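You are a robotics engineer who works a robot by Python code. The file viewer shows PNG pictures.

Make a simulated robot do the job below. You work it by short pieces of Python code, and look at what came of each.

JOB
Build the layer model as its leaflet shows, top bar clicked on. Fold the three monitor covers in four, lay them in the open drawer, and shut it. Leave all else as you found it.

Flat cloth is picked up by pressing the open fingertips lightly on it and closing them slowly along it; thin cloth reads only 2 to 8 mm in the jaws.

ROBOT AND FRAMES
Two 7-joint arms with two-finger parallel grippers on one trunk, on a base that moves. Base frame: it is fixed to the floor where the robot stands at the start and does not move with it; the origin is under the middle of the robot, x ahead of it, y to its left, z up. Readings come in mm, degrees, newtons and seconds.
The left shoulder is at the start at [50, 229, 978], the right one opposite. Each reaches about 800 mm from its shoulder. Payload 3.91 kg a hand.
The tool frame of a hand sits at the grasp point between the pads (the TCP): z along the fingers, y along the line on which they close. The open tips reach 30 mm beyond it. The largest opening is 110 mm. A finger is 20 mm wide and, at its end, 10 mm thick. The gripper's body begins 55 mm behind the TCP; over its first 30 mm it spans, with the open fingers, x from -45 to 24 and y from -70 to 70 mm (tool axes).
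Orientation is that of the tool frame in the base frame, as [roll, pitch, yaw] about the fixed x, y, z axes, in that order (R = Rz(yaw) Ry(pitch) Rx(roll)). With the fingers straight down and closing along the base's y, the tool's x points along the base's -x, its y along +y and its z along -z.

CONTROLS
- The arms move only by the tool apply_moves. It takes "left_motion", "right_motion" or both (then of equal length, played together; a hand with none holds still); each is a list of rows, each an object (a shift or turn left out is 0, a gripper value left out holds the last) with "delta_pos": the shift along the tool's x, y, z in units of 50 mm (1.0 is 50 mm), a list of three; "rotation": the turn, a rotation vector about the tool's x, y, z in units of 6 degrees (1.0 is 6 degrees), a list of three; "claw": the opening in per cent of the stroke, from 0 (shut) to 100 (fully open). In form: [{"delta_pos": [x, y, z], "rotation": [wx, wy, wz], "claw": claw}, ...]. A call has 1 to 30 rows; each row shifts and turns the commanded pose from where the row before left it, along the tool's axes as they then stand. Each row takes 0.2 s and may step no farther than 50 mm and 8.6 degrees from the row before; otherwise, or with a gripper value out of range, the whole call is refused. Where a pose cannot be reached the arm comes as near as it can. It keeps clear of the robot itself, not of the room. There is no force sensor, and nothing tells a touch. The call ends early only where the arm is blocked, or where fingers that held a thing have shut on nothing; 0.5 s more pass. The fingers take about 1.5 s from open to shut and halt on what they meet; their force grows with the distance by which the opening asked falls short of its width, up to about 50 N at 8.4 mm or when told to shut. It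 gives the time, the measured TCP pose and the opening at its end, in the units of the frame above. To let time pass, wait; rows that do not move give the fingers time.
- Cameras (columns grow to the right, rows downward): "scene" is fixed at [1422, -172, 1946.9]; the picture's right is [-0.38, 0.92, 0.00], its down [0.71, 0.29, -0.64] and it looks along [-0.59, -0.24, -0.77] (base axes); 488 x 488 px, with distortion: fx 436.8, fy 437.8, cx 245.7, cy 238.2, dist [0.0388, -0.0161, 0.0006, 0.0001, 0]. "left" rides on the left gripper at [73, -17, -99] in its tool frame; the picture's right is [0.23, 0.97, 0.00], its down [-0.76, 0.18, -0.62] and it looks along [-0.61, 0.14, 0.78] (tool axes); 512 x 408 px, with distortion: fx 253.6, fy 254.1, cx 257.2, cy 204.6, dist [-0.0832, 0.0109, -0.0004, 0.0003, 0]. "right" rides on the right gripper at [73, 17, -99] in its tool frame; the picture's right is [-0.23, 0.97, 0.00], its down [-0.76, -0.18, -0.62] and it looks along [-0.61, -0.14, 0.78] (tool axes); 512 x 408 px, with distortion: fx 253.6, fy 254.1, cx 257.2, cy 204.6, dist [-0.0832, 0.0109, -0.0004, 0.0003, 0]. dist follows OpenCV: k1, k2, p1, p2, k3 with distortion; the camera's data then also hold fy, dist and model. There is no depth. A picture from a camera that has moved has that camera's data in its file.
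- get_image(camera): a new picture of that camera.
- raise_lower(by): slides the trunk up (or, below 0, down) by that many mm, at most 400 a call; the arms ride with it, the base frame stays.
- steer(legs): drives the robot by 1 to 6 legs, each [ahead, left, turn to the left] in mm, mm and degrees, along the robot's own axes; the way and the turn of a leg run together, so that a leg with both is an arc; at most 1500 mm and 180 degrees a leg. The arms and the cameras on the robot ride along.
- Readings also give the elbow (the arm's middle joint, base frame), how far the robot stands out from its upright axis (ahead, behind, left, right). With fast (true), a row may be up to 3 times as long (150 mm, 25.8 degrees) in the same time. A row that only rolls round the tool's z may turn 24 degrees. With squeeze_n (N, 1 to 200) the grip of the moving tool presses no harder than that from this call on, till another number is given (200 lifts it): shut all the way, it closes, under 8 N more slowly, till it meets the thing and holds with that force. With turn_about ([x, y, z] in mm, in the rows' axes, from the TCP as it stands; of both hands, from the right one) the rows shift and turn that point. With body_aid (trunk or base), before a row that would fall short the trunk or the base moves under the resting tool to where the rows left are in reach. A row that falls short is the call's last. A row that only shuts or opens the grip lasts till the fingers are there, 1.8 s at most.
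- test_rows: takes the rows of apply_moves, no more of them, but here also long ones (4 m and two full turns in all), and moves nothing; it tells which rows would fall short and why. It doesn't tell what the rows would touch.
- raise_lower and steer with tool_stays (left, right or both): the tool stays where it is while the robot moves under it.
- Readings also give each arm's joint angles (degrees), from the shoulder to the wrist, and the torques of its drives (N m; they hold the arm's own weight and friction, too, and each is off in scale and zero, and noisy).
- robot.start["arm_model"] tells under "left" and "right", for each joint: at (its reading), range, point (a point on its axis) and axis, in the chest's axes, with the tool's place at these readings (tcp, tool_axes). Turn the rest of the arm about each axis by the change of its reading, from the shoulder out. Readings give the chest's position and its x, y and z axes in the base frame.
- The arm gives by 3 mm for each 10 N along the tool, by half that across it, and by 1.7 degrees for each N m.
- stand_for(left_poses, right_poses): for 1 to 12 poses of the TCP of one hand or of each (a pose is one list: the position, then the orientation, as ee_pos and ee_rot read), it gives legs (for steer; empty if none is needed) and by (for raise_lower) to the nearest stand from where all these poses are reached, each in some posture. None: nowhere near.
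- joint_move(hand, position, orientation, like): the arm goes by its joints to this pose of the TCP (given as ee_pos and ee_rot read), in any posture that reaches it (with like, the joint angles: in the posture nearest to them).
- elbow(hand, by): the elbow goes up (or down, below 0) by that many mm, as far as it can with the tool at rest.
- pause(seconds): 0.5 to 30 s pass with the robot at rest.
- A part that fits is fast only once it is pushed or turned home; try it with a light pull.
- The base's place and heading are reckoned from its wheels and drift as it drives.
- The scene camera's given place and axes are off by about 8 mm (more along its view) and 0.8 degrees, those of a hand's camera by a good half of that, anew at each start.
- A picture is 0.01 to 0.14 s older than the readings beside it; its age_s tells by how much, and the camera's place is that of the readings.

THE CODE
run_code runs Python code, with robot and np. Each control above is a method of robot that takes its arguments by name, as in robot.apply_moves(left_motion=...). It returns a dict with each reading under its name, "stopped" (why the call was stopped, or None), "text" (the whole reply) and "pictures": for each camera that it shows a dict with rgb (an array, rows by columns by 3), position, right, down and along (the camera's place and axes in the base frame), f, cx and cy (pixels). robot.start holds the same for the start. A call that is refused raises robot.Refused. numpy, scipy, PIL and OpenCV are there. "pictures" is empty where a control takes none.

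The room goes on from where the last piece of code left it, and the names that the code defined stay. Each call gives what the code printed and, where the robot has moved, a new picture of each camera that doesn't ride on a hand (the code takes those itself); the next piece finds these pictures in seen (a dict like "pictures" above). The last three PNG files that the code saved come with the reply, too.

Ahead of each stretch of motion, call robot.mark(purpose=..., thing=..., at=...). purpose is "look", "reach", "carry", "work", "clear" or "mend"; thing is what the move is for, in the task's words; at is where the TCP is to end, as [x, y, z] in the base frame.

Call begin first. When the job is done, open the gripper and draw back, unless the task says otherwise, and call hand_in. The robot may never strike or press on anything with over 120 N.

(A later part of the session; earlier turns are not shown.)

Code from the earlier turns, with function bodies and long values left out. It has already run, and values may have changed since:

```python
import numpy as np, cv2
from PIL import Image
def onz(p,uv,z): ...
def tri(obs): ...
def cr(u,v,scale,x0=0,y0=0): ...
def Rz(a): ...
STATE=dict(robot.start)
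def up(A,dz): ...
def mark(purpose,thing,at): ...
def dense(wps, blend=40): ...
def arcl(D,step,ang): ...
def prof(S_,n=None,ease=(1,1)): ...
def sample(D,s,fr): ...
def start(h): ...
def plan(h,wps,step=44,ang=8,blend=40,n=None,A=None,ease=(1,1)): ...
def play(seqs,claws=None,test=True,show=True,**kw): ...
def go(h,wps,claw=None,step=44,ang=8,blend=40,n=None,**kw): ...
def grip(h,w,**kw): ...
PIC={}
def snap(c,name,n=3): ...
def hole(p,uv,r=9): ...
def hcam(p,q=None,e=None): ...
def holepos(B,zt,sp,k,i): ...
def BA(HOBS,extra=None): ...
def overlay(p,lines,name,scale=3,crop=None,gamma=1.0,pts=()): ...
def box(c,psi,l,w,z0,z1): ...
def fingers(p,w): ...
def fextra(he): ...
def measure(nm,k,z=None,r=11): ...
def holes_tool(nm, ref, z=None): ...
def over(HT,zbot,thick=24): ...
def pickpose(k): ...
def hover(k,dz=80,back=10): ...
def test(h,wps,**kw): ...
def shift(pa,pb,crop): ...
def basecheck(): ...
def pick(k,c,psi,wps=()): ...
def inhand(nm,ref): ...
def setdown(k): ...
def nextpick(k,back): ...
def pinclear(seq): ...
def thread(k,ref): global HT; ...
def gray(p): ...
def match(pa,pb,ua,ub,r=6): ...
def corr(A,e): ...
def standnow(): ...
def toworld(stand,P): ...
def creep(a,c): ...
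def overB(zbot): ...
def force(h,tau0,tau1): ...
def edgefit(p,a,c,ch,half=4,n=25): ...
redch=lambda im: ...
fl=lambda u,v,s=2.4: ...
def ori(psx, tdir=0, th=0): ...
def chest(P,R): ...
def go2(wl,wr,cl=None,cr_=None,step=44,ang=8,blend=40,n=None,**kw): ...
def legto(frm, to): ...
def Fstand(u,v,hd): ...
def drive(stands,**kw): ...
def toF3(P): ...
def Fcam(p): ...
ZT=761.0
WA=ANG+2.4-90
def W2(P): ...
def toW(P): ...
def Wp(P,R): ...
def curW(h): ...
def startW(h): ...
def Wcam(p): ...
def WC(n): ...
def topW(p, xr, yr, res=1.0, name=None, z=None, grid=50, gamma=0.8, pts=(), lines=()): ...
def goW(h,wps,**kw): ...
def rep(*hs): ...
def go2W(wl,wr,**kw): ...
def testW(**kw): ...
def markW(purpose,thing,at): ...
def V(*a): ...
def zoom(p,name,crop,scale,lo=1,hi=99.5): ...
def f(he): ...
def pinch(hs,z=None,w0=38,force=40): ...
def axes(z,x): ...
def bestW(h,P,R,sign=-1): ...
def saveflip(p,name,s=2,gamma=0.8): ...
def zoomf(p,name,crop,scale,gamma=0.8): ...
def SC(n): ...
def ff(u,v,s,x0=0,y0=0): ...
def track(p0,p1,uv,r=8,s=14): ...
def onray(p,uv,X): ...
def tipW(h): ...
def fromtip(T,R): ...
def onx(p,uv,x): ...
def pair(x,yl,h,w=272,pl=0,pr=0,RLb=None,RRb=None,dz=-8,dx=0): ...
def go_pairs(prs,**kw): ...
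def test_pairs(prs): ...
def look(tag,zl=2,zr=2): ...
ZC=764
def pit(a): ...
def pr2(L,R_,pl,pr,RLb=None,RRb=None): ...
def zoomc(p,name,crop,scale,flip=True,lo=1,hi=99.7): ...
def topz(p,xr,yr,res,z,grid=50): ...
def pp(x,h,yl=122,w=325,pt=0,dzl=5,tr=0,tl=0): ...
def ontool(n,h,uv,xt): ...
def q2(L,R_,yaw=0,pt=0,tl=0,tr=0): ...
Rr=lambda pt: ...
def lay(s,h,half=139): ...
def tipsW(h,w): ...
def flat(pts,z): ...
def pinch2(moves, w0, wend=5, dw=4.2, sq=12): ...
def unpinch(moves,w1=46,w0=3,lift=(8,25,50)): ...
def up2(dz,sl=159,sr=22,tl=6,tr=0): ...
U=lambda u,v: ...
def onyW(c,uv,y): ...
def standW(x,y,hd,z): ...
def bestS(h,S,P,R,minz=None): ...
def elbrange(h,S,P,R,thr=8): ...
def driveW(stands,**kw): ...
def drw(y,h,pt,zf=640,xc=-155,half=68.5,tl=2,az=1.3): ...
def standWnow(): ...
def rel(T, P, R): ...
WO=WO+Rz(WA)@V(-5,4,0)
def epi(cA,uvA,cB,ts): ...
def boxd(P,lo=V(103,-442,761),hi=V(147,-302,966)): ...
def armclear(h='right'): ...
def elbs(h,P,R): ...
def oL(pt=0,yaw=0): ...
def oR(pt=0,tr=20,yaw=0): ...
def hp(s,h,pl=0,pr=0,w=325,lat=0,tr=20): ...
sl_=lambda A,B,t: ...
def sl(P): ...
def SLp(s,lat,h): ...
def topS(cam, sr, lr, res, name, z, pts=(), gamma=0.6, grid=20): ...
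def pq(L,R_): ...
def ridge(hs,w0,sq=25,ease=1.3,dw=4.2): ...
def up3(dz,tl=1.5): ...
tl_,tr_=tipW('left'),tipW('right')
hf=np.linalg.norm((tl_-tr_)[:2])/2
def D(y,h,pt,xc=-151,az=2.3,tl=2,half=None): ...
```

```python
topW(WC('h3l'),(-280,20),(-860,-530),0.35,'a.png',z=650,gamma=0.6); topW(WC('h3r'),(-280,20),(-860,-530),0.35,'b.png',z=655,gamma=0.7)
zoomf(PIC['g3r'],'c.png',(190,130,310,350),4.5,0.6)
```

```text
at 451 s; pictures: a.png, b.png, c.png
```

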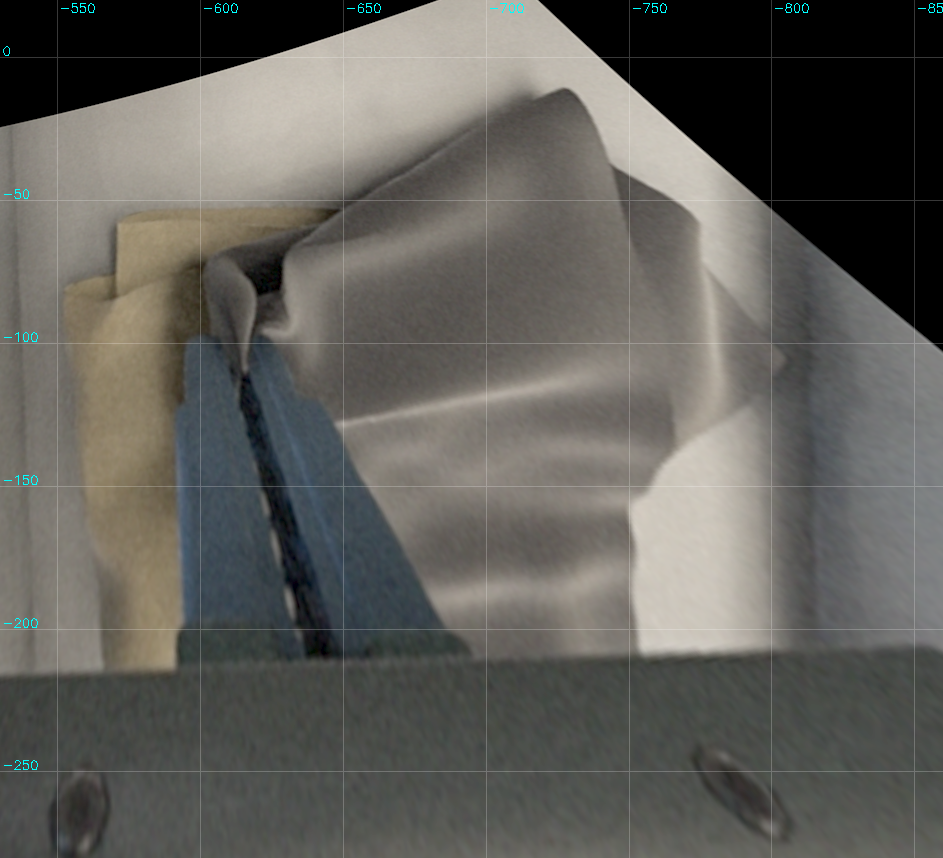

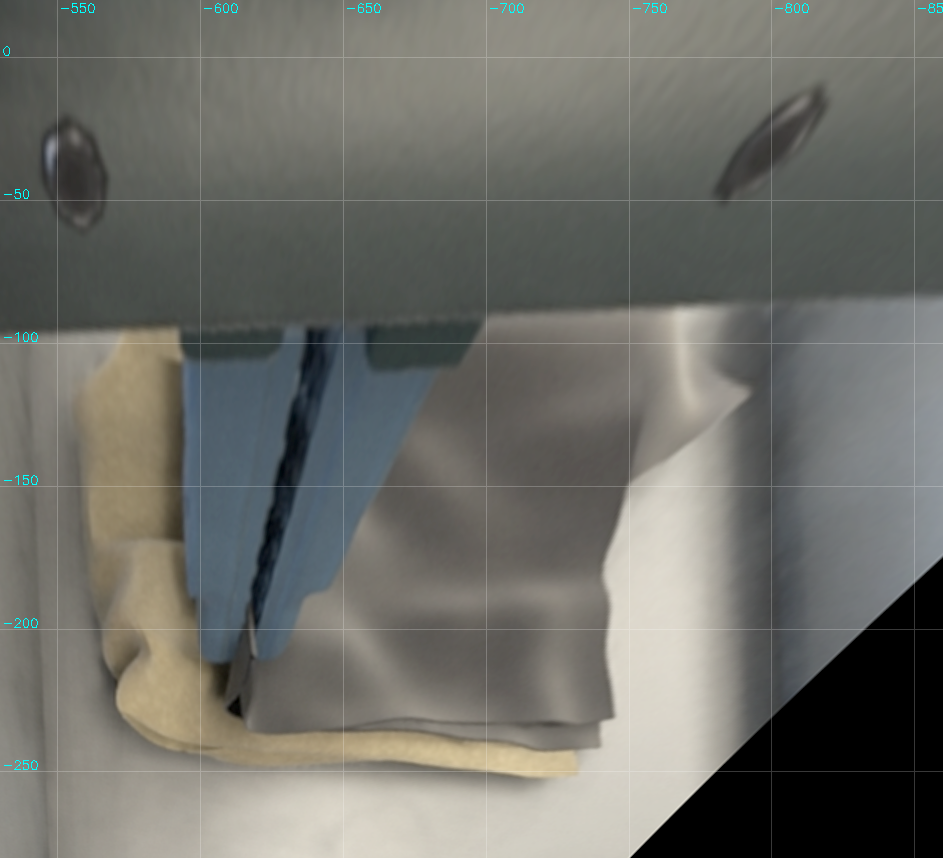

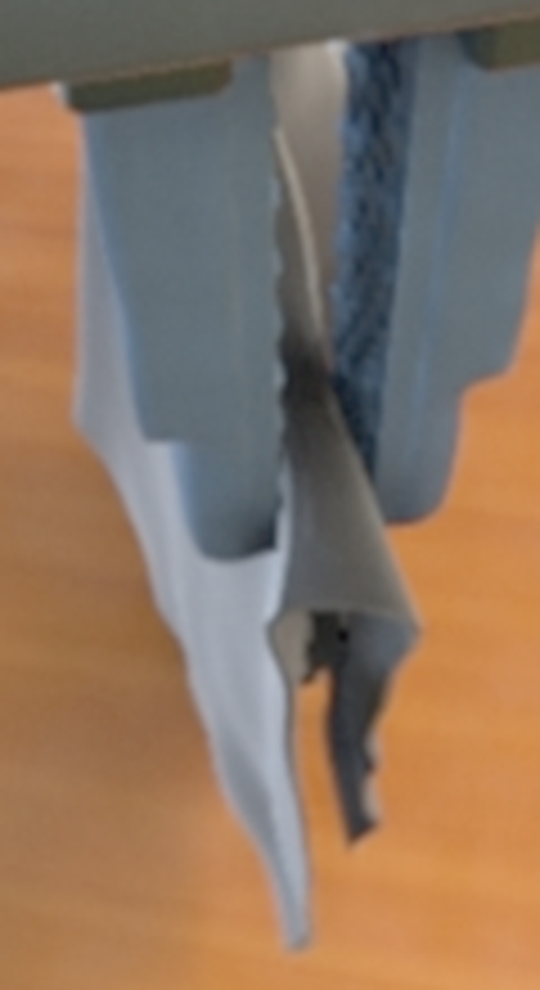

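```python
markW('mend','dark monitor cover: lift it out to fold it again',(-320,-618,1050))
go_pairs([D(-640,66,3),D(-700,125,14),D(-745,195,20),D(-720,300,14,xc=-170),D(-660,372,6,xc=-215,az=8),D(-608,385,0,xc=-260,az=14)],step=28,ang=6,blend=40)
p=snap('right','h4r',2); saveflip(p,'c.png',2,0.8)
if min(STATE['left_grip_width'],STATE['right_grip_width'])>1.4:
    r=driveW([(-400,20,-28),(-232,70,1)])
    pr_=snap('right','i1r',2); pl_=snap('left','i1l',2); saveflip(pr_,'a.png',2,0.7); saveflip(pl_,'b.png',2,0.7)
    print(curW('left')[0],curW('right')[0],STATE['left_grip_width'],STATE['right_grip_width'])
```

```text
t 455.0 left W [-200.5 -592.9 1060.1] err [-0.9  0.1  0.1] grip 3.3 q [116, 27, -103, 103, 113, -83, -22]
t 455.0 right W [-321.1 -623.3 1055.4] err [-0.7 -0.2  0.4] grip 3.0 q [112, 28, -97, 106, 109, -86, -8]
legs [[-191.0, 156.0, 43.0], [153.0, 89.0, 29.0]]
t 459.8 None F [596.3 257.8] hd -88.1 [1283.1, -339.6, -101.3] [470.0, 300.0, 410.0, 410.0]
W stand [-234.   64. 1149.] -0.5
[ 181.6  123.3 1059.6] [ 170.2   -0.2 1055.7] 3.3 3.0
at 461 s; pictures: scene, c.png, a.png, b.png
```

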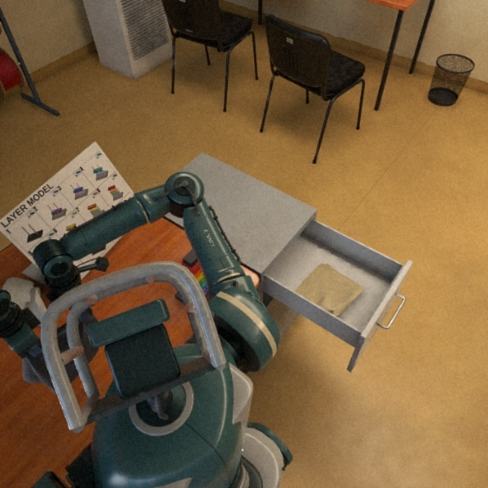

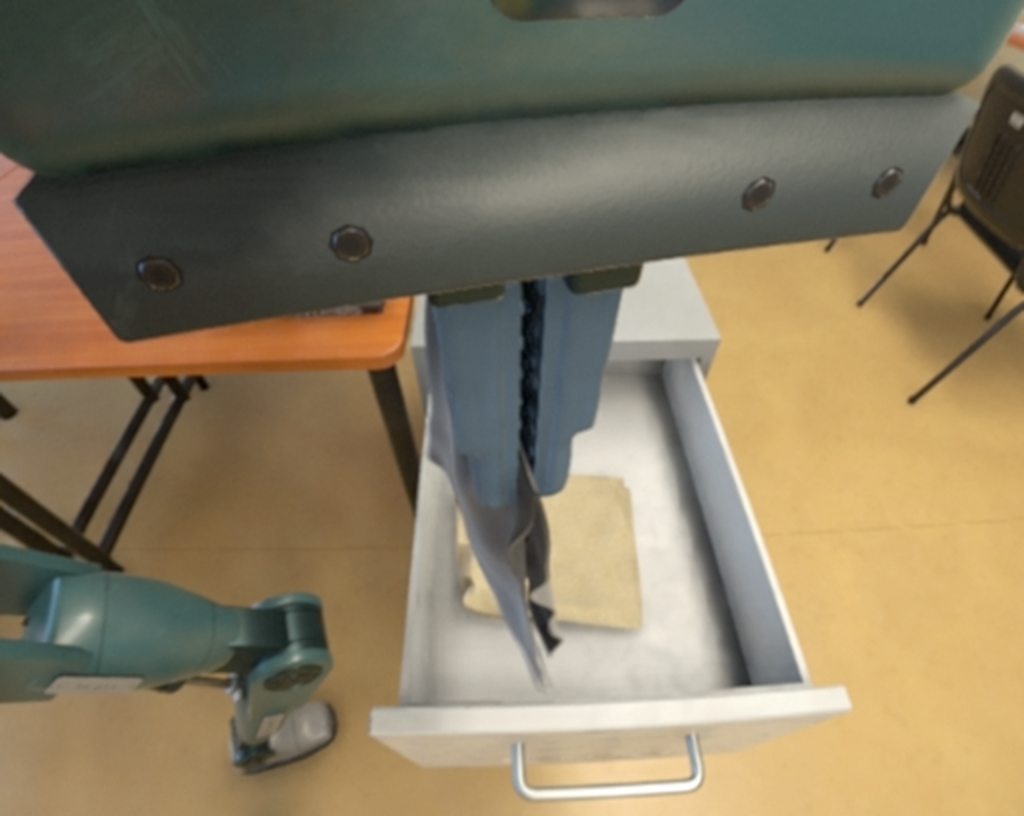

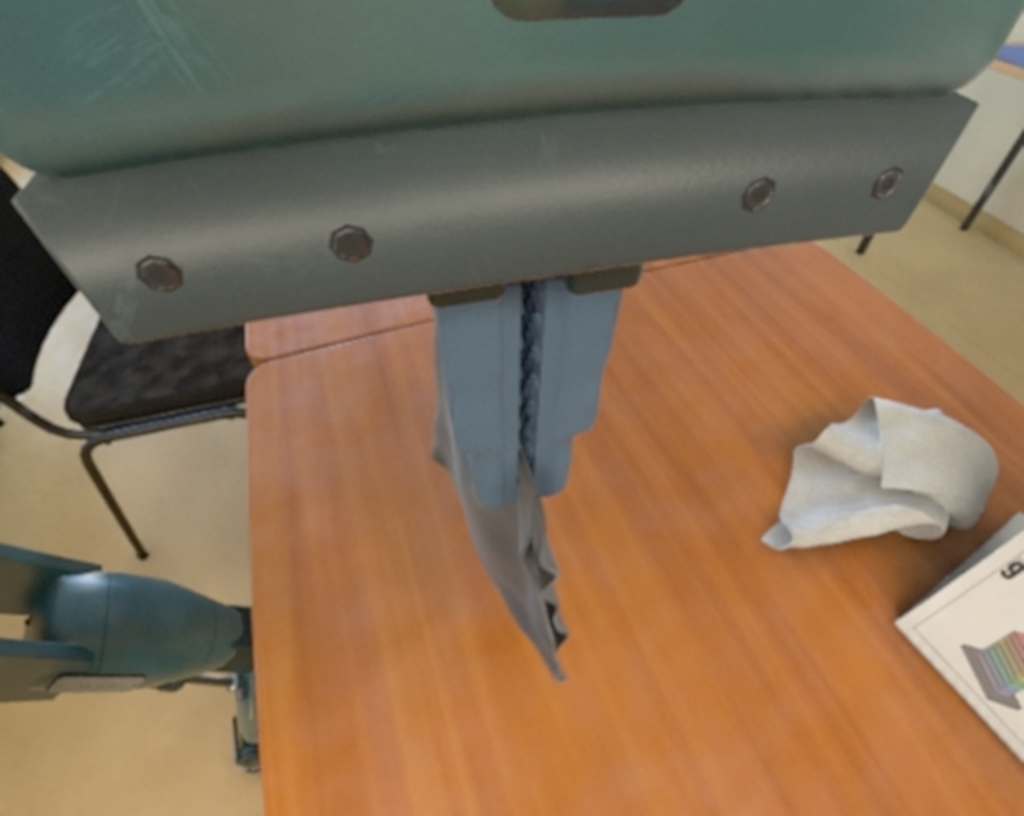

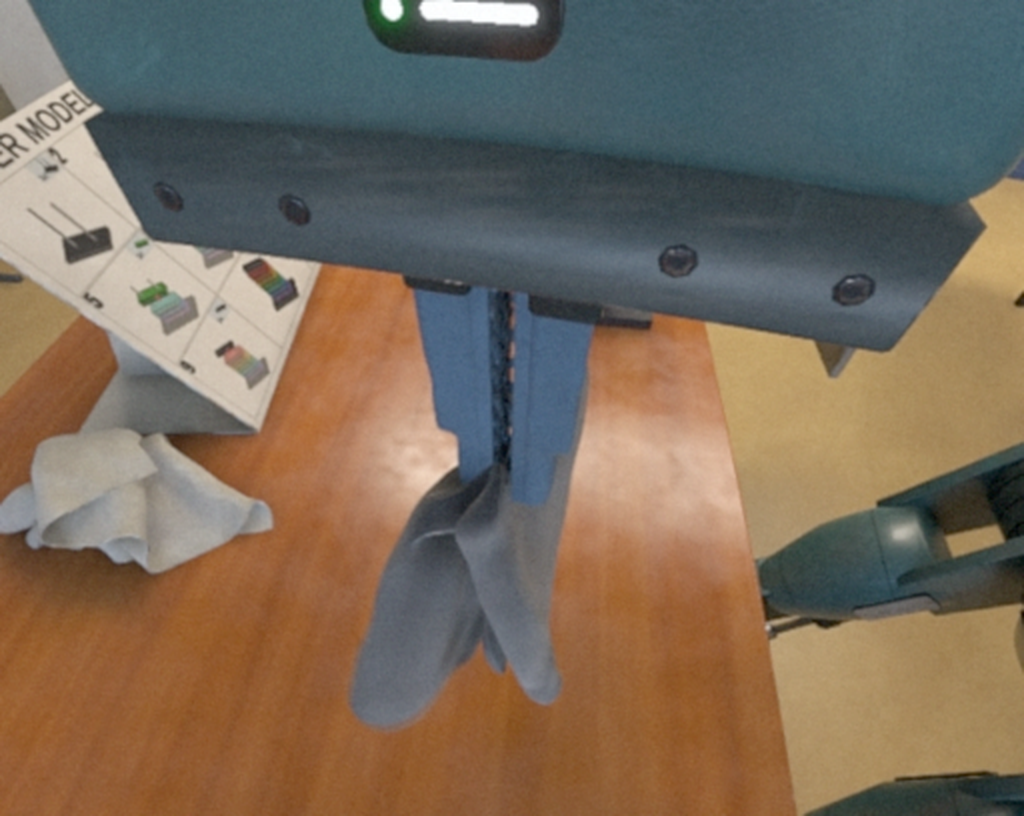

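```python
cl1=WC('i1l'); print('leaflet',onz(cl1,ff(260,431,2),ZT).round(1),onz(WC('i1r'),ff(895,623,2),ZT).round(1),'ref (458.5,-72.2)')
markW('mend','dark monitor cover: shake it out and lay it down by its edge',(300,70,1215))
PL,RL_=startW('left'); PR,RR_=startW('right')
grip('left',37,squeeze_n=20)
wl=[(PL+V(10,50,35),RL_),(V(290,265,1060),ori(60,-100,12))]
wr=[(PR+V(10,-5,50),RR_),(V(250,40,1190),ori(220,0,8)),(V(305,70,1215),ori(180,0,14))]
print(testW(left=wl),testW(right=wr))
go2W(wl,wr,step=30,ang=7,blend=50)
robot.pause(seconds=2.0)
look('i2'); saveflip(PIC['i2r'],'a.png',2,0.7); saveflip(PIC['i2l'],'b.png',2,0.7); rep('right')
```

```text
leaflet [452.5 -65.2 761. ] [456.4 -63.9 761. ] ref (458.5,-72.2)
t 461.4 left [1261.8 -759.2 1059.8] err [ 0.  -0.2  0.2] [0. 0. 0.] grip 37.4 q [ 116.   27. -103.  103.  113.  -83.  -22.] chest z 1148.6
every row is in reach every row is in reach
t 465.5 left W [ 290.2  265.3 1060.1] err [0.2 0.3 0.1] grip 37.4 q [107, 41, -99, 81, 112, -88, -80]
t 465.5 right W [ 304.5   70.6 1215. ] err [-0.5  0.6  0. ] grip 3.0 q [126, 0, -103, 54, 115, -93, 51]
t 465.5 right W [ 304.5   70.6 1215. ] err [-0.5  0.6  0. ] grip 3.0 q [126, 0, -103, 54, 115, -93, 51]
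at 469 s; pictures: scene, c.png, a.png, b.png
```

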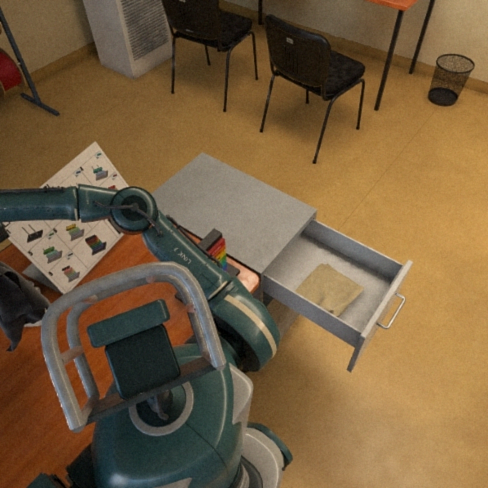

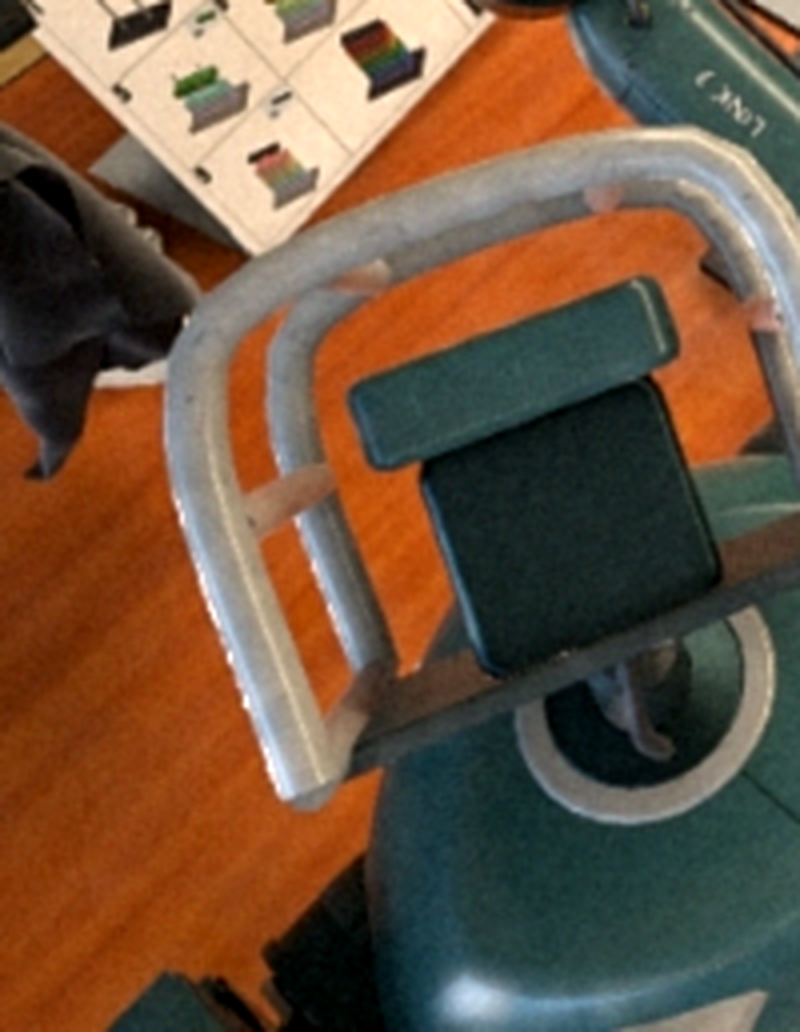

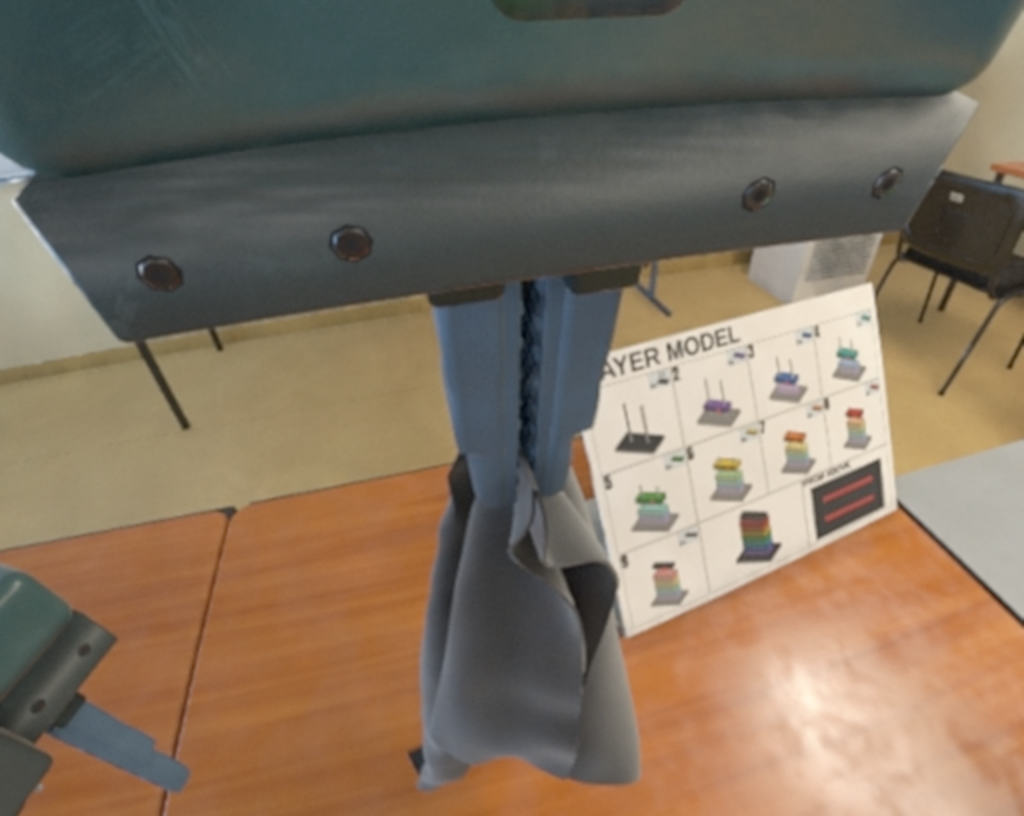

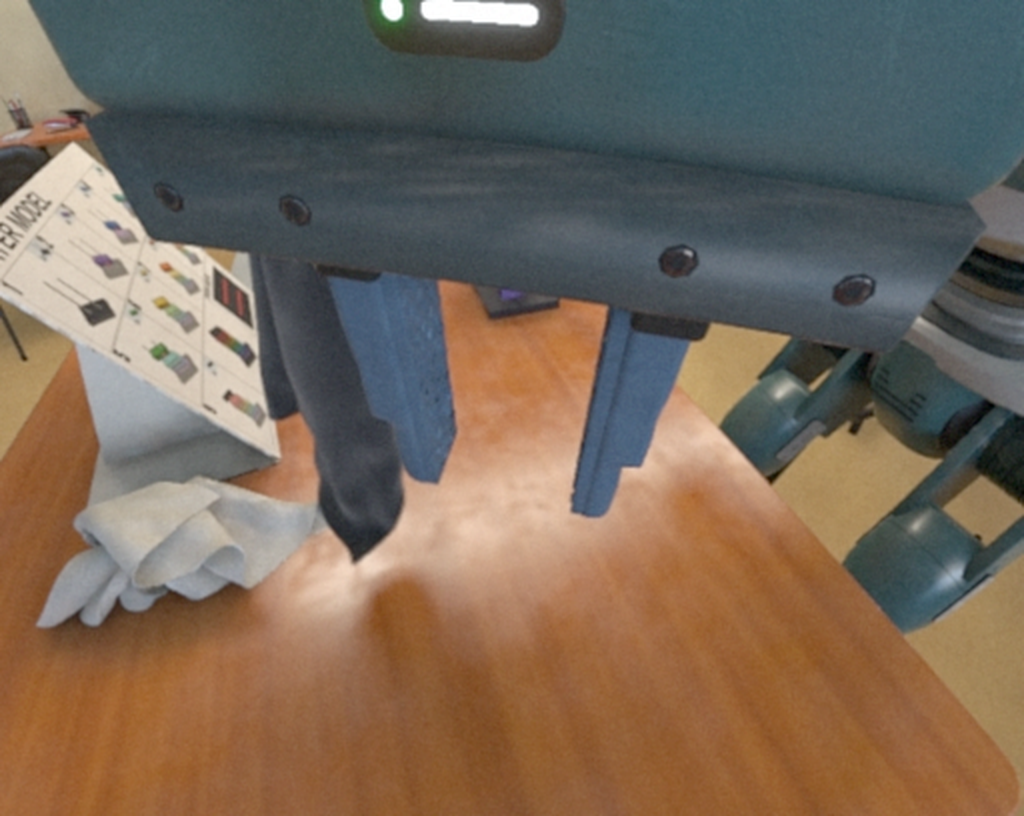

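```python
import inspect
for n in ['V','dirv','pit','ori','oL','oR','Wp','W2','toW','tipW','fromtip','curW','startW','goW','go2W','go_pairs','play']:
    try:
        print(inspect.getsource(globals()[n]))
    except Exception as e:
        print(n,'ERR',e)
look('k0')
rep('left','right')
```

```text
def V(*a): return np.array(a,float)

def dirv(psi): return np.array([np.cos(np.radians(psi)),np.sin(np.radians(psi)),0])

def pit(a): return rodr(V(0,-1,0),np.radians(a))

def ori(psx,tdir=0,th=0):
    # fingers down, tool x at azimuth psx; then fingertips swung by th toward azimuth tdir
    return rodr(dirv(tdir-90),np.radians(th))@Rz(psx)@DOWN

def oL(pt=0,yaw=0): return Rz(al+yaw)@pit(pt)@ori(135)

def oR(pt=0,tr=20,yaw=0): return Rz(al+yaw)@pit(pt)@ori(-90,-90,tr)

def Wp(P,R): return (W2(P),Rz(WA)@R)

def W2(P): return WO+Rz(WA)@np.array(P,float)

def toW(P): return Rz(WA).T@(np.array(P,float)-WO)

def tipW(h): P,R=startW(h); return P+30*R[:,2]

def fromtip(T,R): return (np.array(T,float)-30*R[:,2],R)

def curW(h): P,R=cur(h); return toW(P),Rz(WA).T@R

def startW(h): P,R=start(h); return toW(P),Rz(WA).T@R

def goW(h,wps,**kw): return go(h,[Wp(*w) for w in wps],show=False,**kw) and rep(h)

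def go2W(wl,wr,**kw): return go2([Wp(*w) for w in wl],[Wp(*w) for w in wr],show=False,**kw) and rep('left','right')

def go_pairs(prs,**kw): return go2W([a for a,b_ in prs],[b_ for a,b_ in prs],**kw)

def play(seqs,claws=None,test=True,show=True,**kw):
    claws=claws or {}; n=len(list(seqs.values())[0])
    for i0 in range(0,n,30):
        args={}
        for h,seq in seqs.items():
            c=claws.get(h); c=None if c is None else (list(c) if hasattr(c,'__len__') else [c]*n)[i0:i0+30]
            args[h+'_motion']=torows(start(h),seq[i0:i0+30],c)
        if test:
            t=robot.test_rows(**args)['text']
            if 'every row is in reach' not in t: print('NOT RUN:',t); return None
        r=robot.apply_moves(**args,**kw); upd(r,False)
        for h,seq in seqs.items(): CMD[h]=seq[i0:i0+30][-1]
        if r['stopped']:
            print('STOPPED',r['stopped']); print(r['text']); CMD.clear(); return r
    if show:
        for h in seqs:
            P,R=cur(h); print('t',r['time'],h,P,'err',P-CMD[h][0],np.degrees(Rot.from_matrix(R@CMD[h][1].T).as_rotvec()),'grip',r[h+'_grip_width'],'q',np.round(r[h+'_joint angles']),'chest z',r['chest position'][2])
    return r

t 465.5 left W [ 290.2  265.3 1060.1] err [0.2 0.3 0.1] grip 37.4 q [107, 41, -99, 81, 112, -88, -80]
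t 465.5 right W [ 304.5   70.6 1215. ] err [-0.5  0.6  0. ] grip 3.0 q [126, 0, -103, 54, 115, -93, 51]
at 469 s; pictures: a.png, b.png, c.png
```

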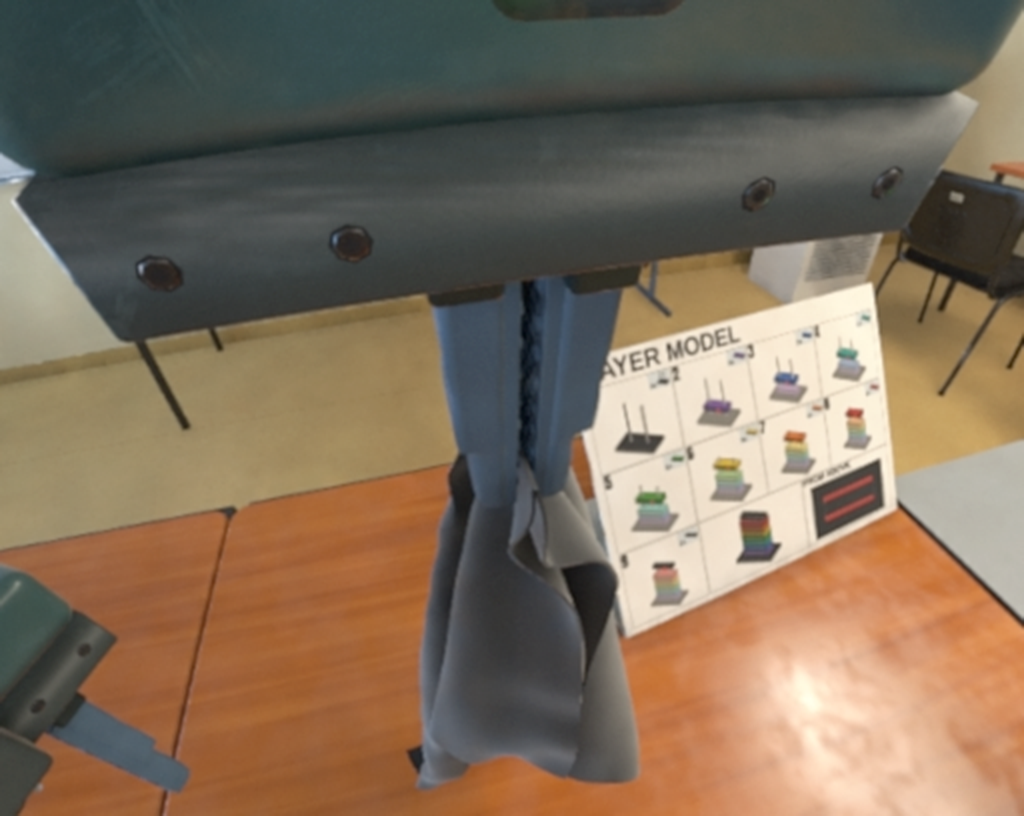

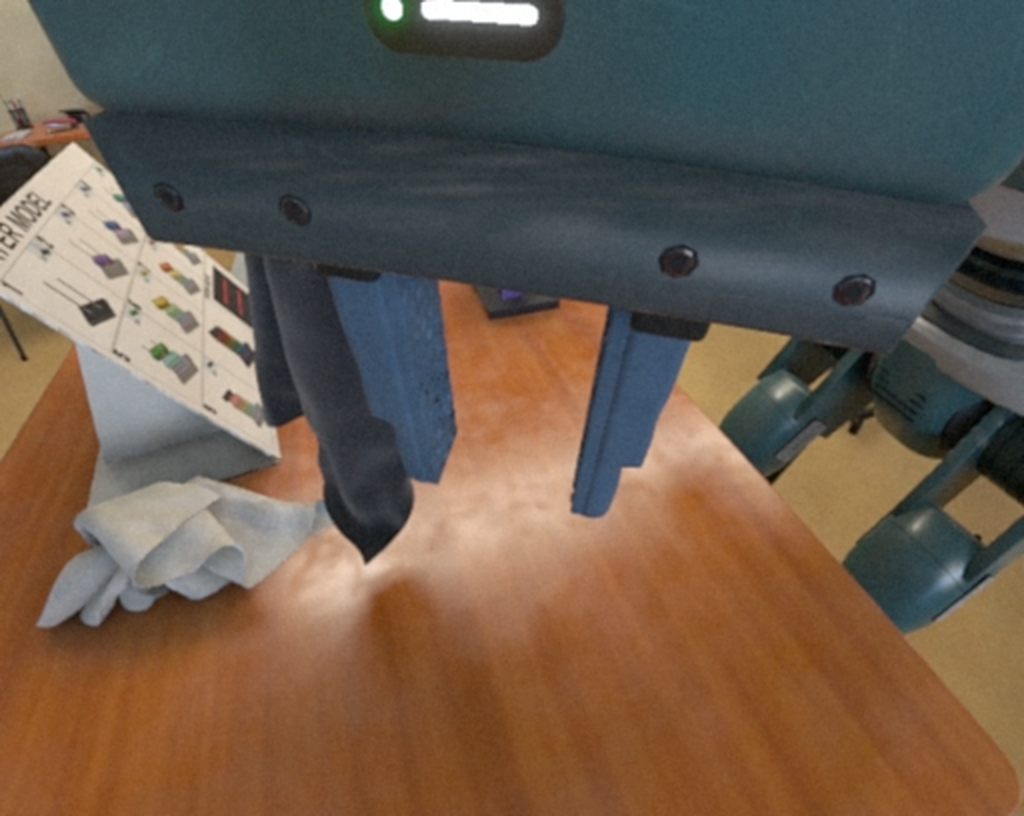

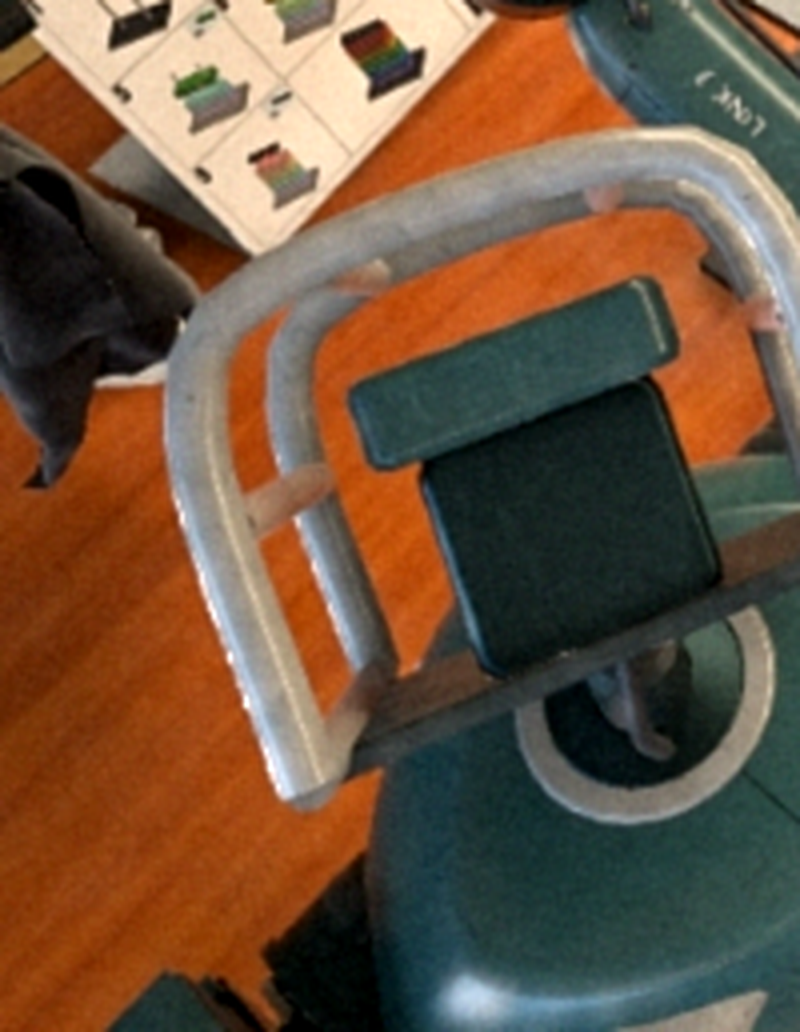

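```python
pl=WC('k0l'); pr=WC('k0r'); ps=SC('k0s')
print(onz(pl,ff(278,458,2),ZT))
print(tri([(pl,ff(367,562,2)),(ps,cr(25,487,4,0,230))]))
print(tri([(pl,ff(367,562,2)),(pr,ff(408,752,2))]))
print(tri([(pl,ff(367,562,2)),(pr,ff(420,785,2))]))
zoomf(PIC['k0l'],'a.png',(90,110,250,310),5,0.55)
zoomf(PIC['k0r'],'b.png',(180,210,340,408),5,0.55)
Image.fromarray(PIC['k0s']['rgb']).resize((976,976),Image.LANCZOS).save('c.png')
```

```text
[453.9 -75.5 761. ]
(array([358.8, 159. , 872.8]), [array([3.3, 2.5]), array([0.2, 2. ])])
(array([357.8, 158.3, 866.2]), [array([1.4, 0.2]), array([ 0.1, -1.3])])
(array([349.1, 152. , 851.9]), [array([-7. , -0.4]), array([-0.2,  6.9])])
at 469 s; pictures: a.png, b.png, c.png
```

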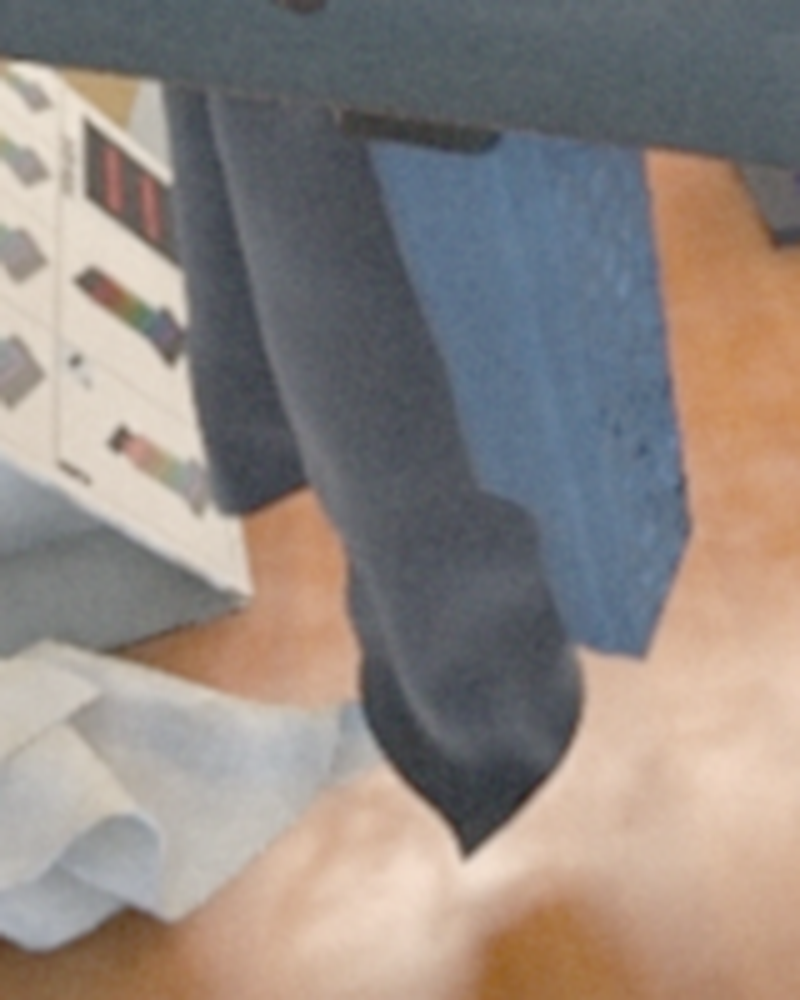

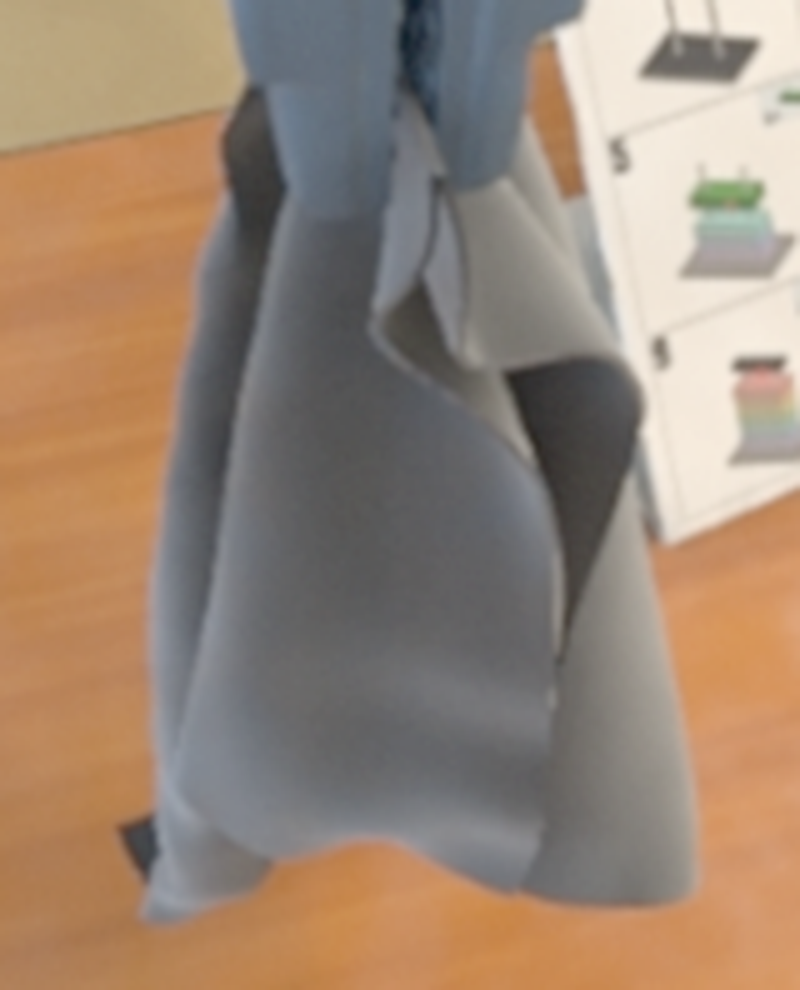

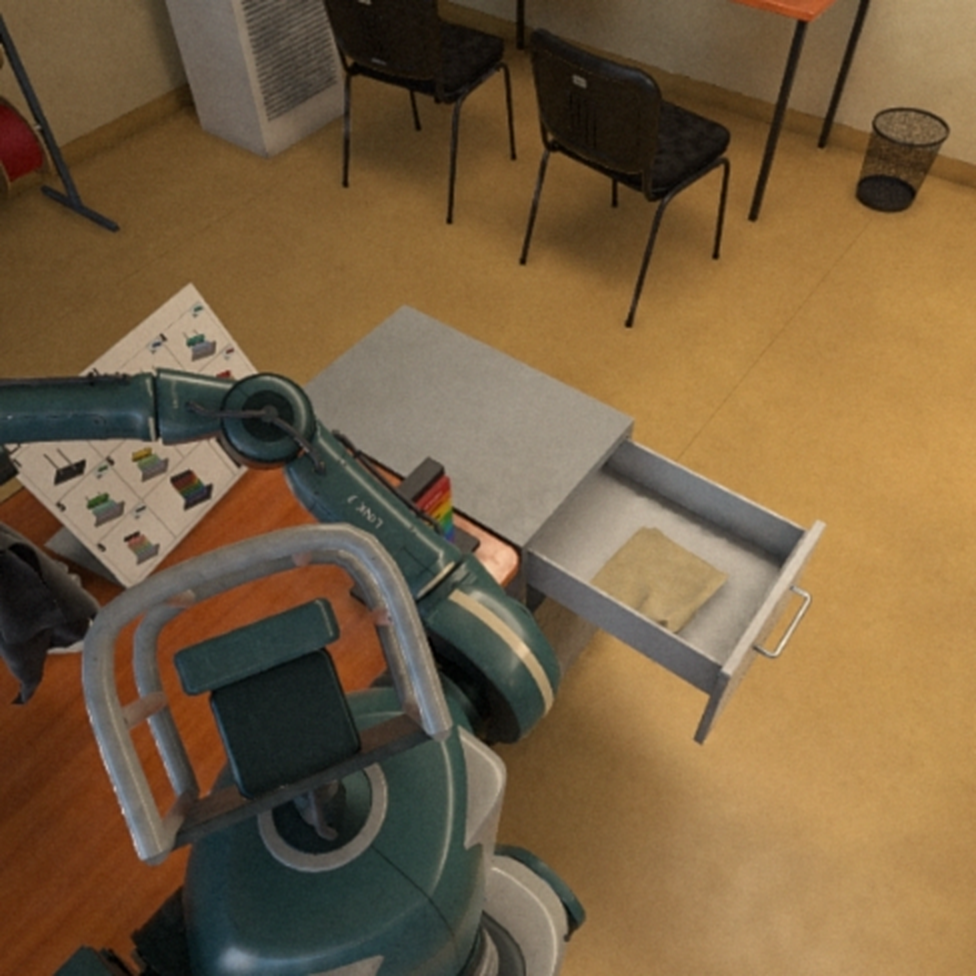

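```python
WO=WO+Rz(WA)@V(-4.5,0,0)
R0=startW('right')[1]
print(startW('right')[0])
wp=[fromtip(V(x,y,ZT+h),R0) for x,y,h in [(312,92,375),(298,105,322),(255,108,278),(195,108,235),(130,106,200)]]
print(testW(right=wp))
markW('mend','dark monitor cover',wp[-1][0])
goW('right',wp)
print(armclear('right'))
look('k1')
```

```text
[ 309.5   70.  1215. ]
every row is in reach
t 471.4 right W [122.4 106.1 989.5] err [-0.3  0.1 -0.6] grip 3.0 q [122, 3, -112, 112, 100, -65, 103]
(array([  87., -165., 1305.]), 330)
at 472 s; pictures: scene, a.png, b.png, c.png
```

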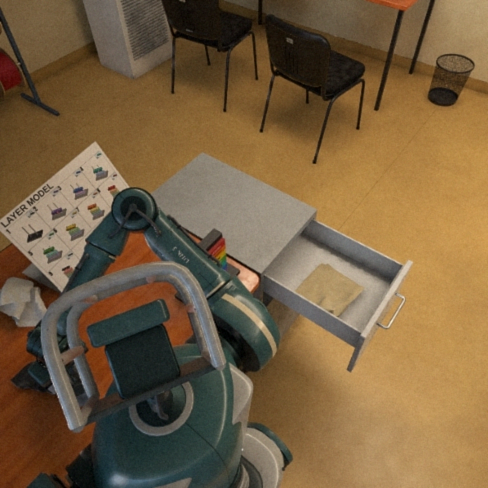

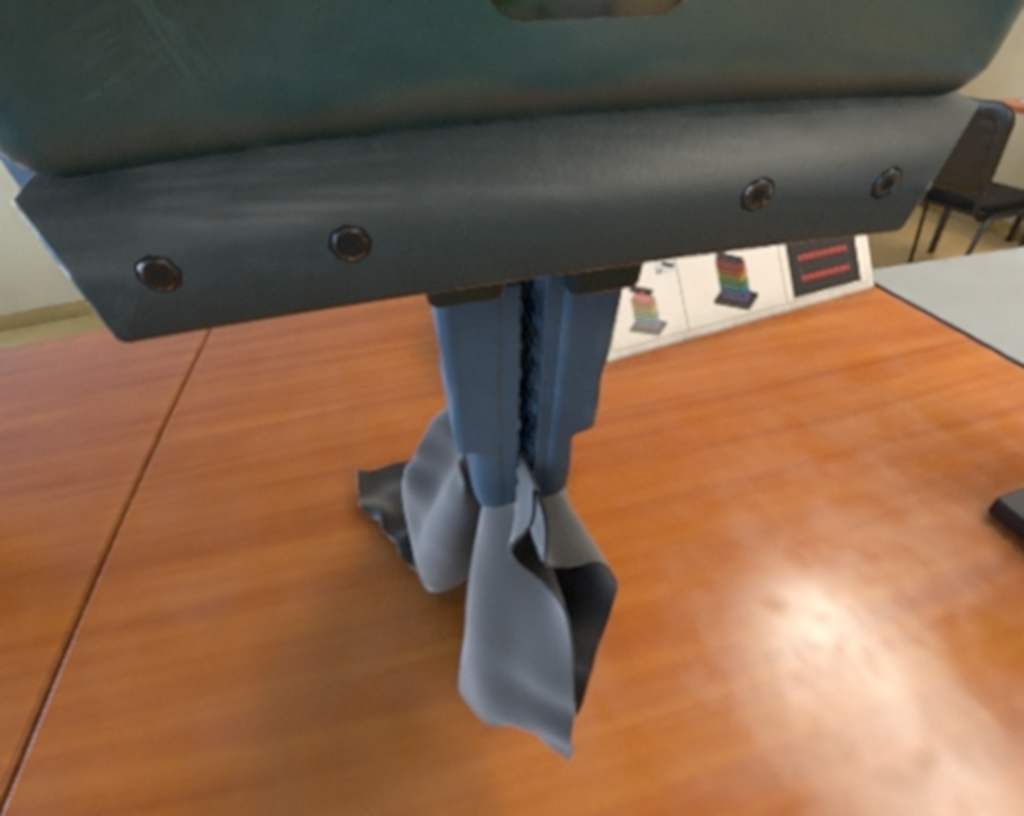

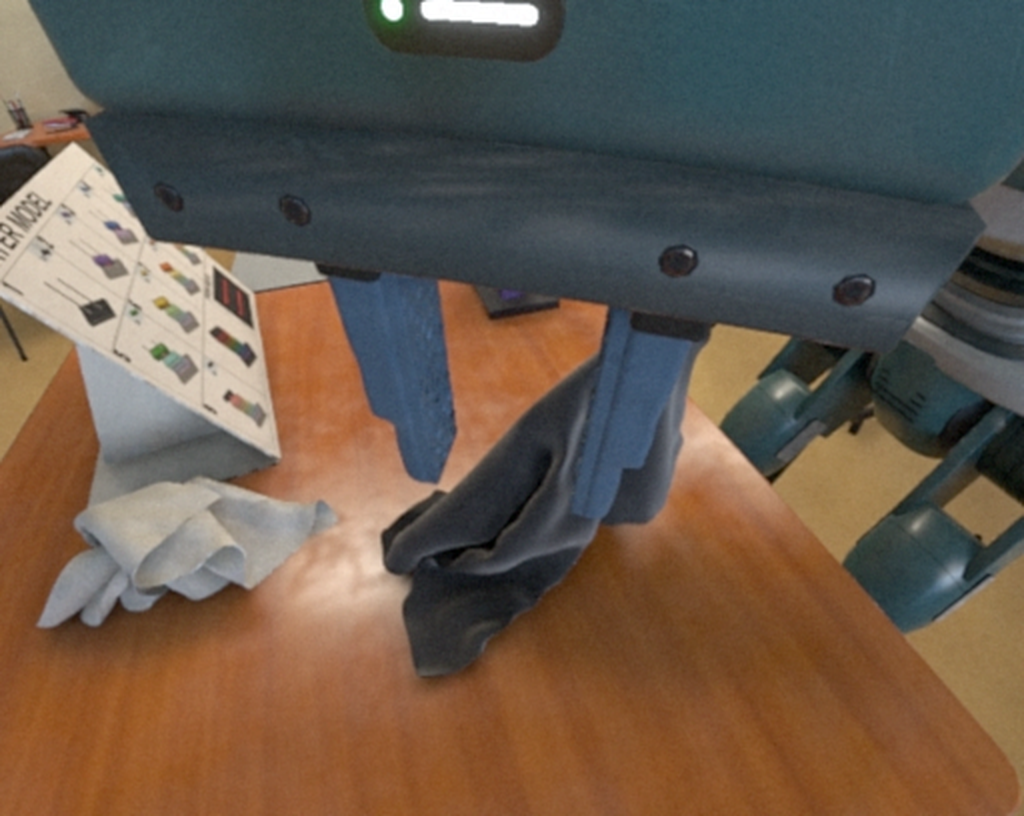

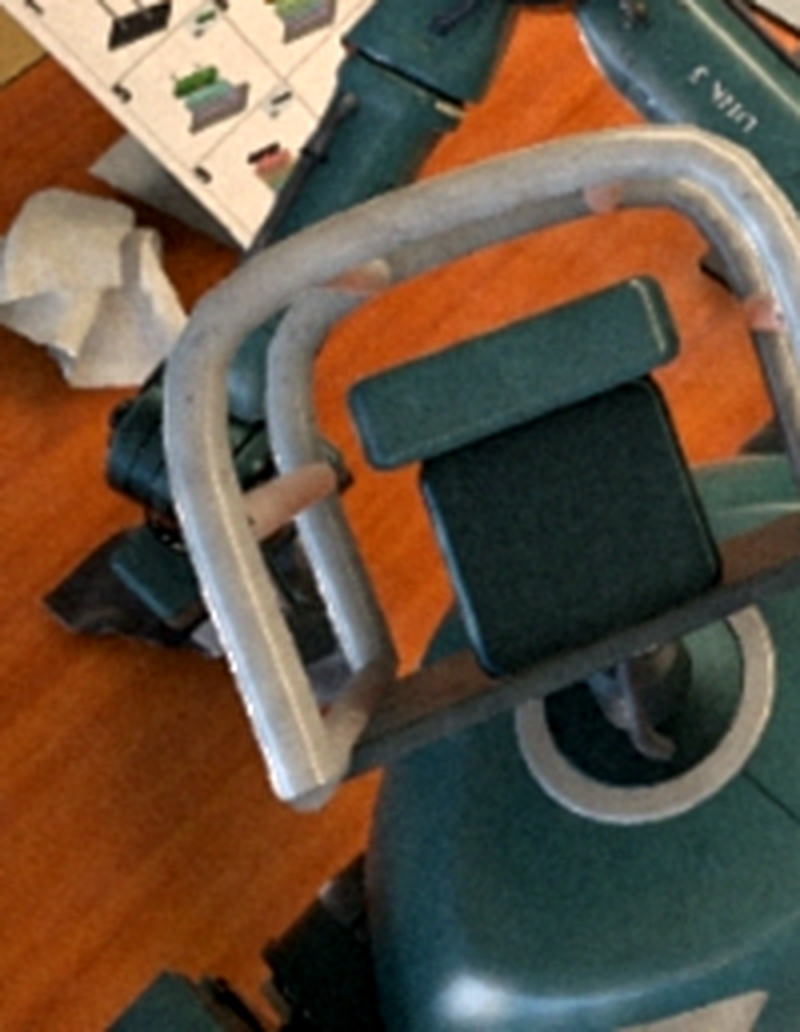

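```python
pl=WC('k1l'); pr=WC('k1r'); ps=SC('k1s')
print('leaf',onz(pl,ff(278,458,2),ZT))
print('B1',tri([(pl,ff(418,676,2)),(pr,ff(357,470,2))]),onz(pl,ff(418,676,2),ZC),onz(pr,ff(357,470,2),ZC),onz(ps,cr(42,600,4,0,230),ZC))
zoomf(PIC['k1l'],'a.png',(180,150,370,350),5,0.5)
topW(pl,(60,420),(-30,290),0.4,'b.png',z=ZC,gamma=0.5)
topW(pr,(0,400),(-30,290),0.4,'c.png',z=ZC,gamma=0.6)
```

```text
leaf [458.5 -75.7 761. ]
B1 (array([347.2, 199.8, 778.8]), [array([-0.1, -0.1]), array([-0.1,  0.1])]) [348.4 193.1 764. ] [363.7 203.7 764. ] [363.7 194.9 764. ]
at 472 s; pictures: a.png, b.png, c.png
```

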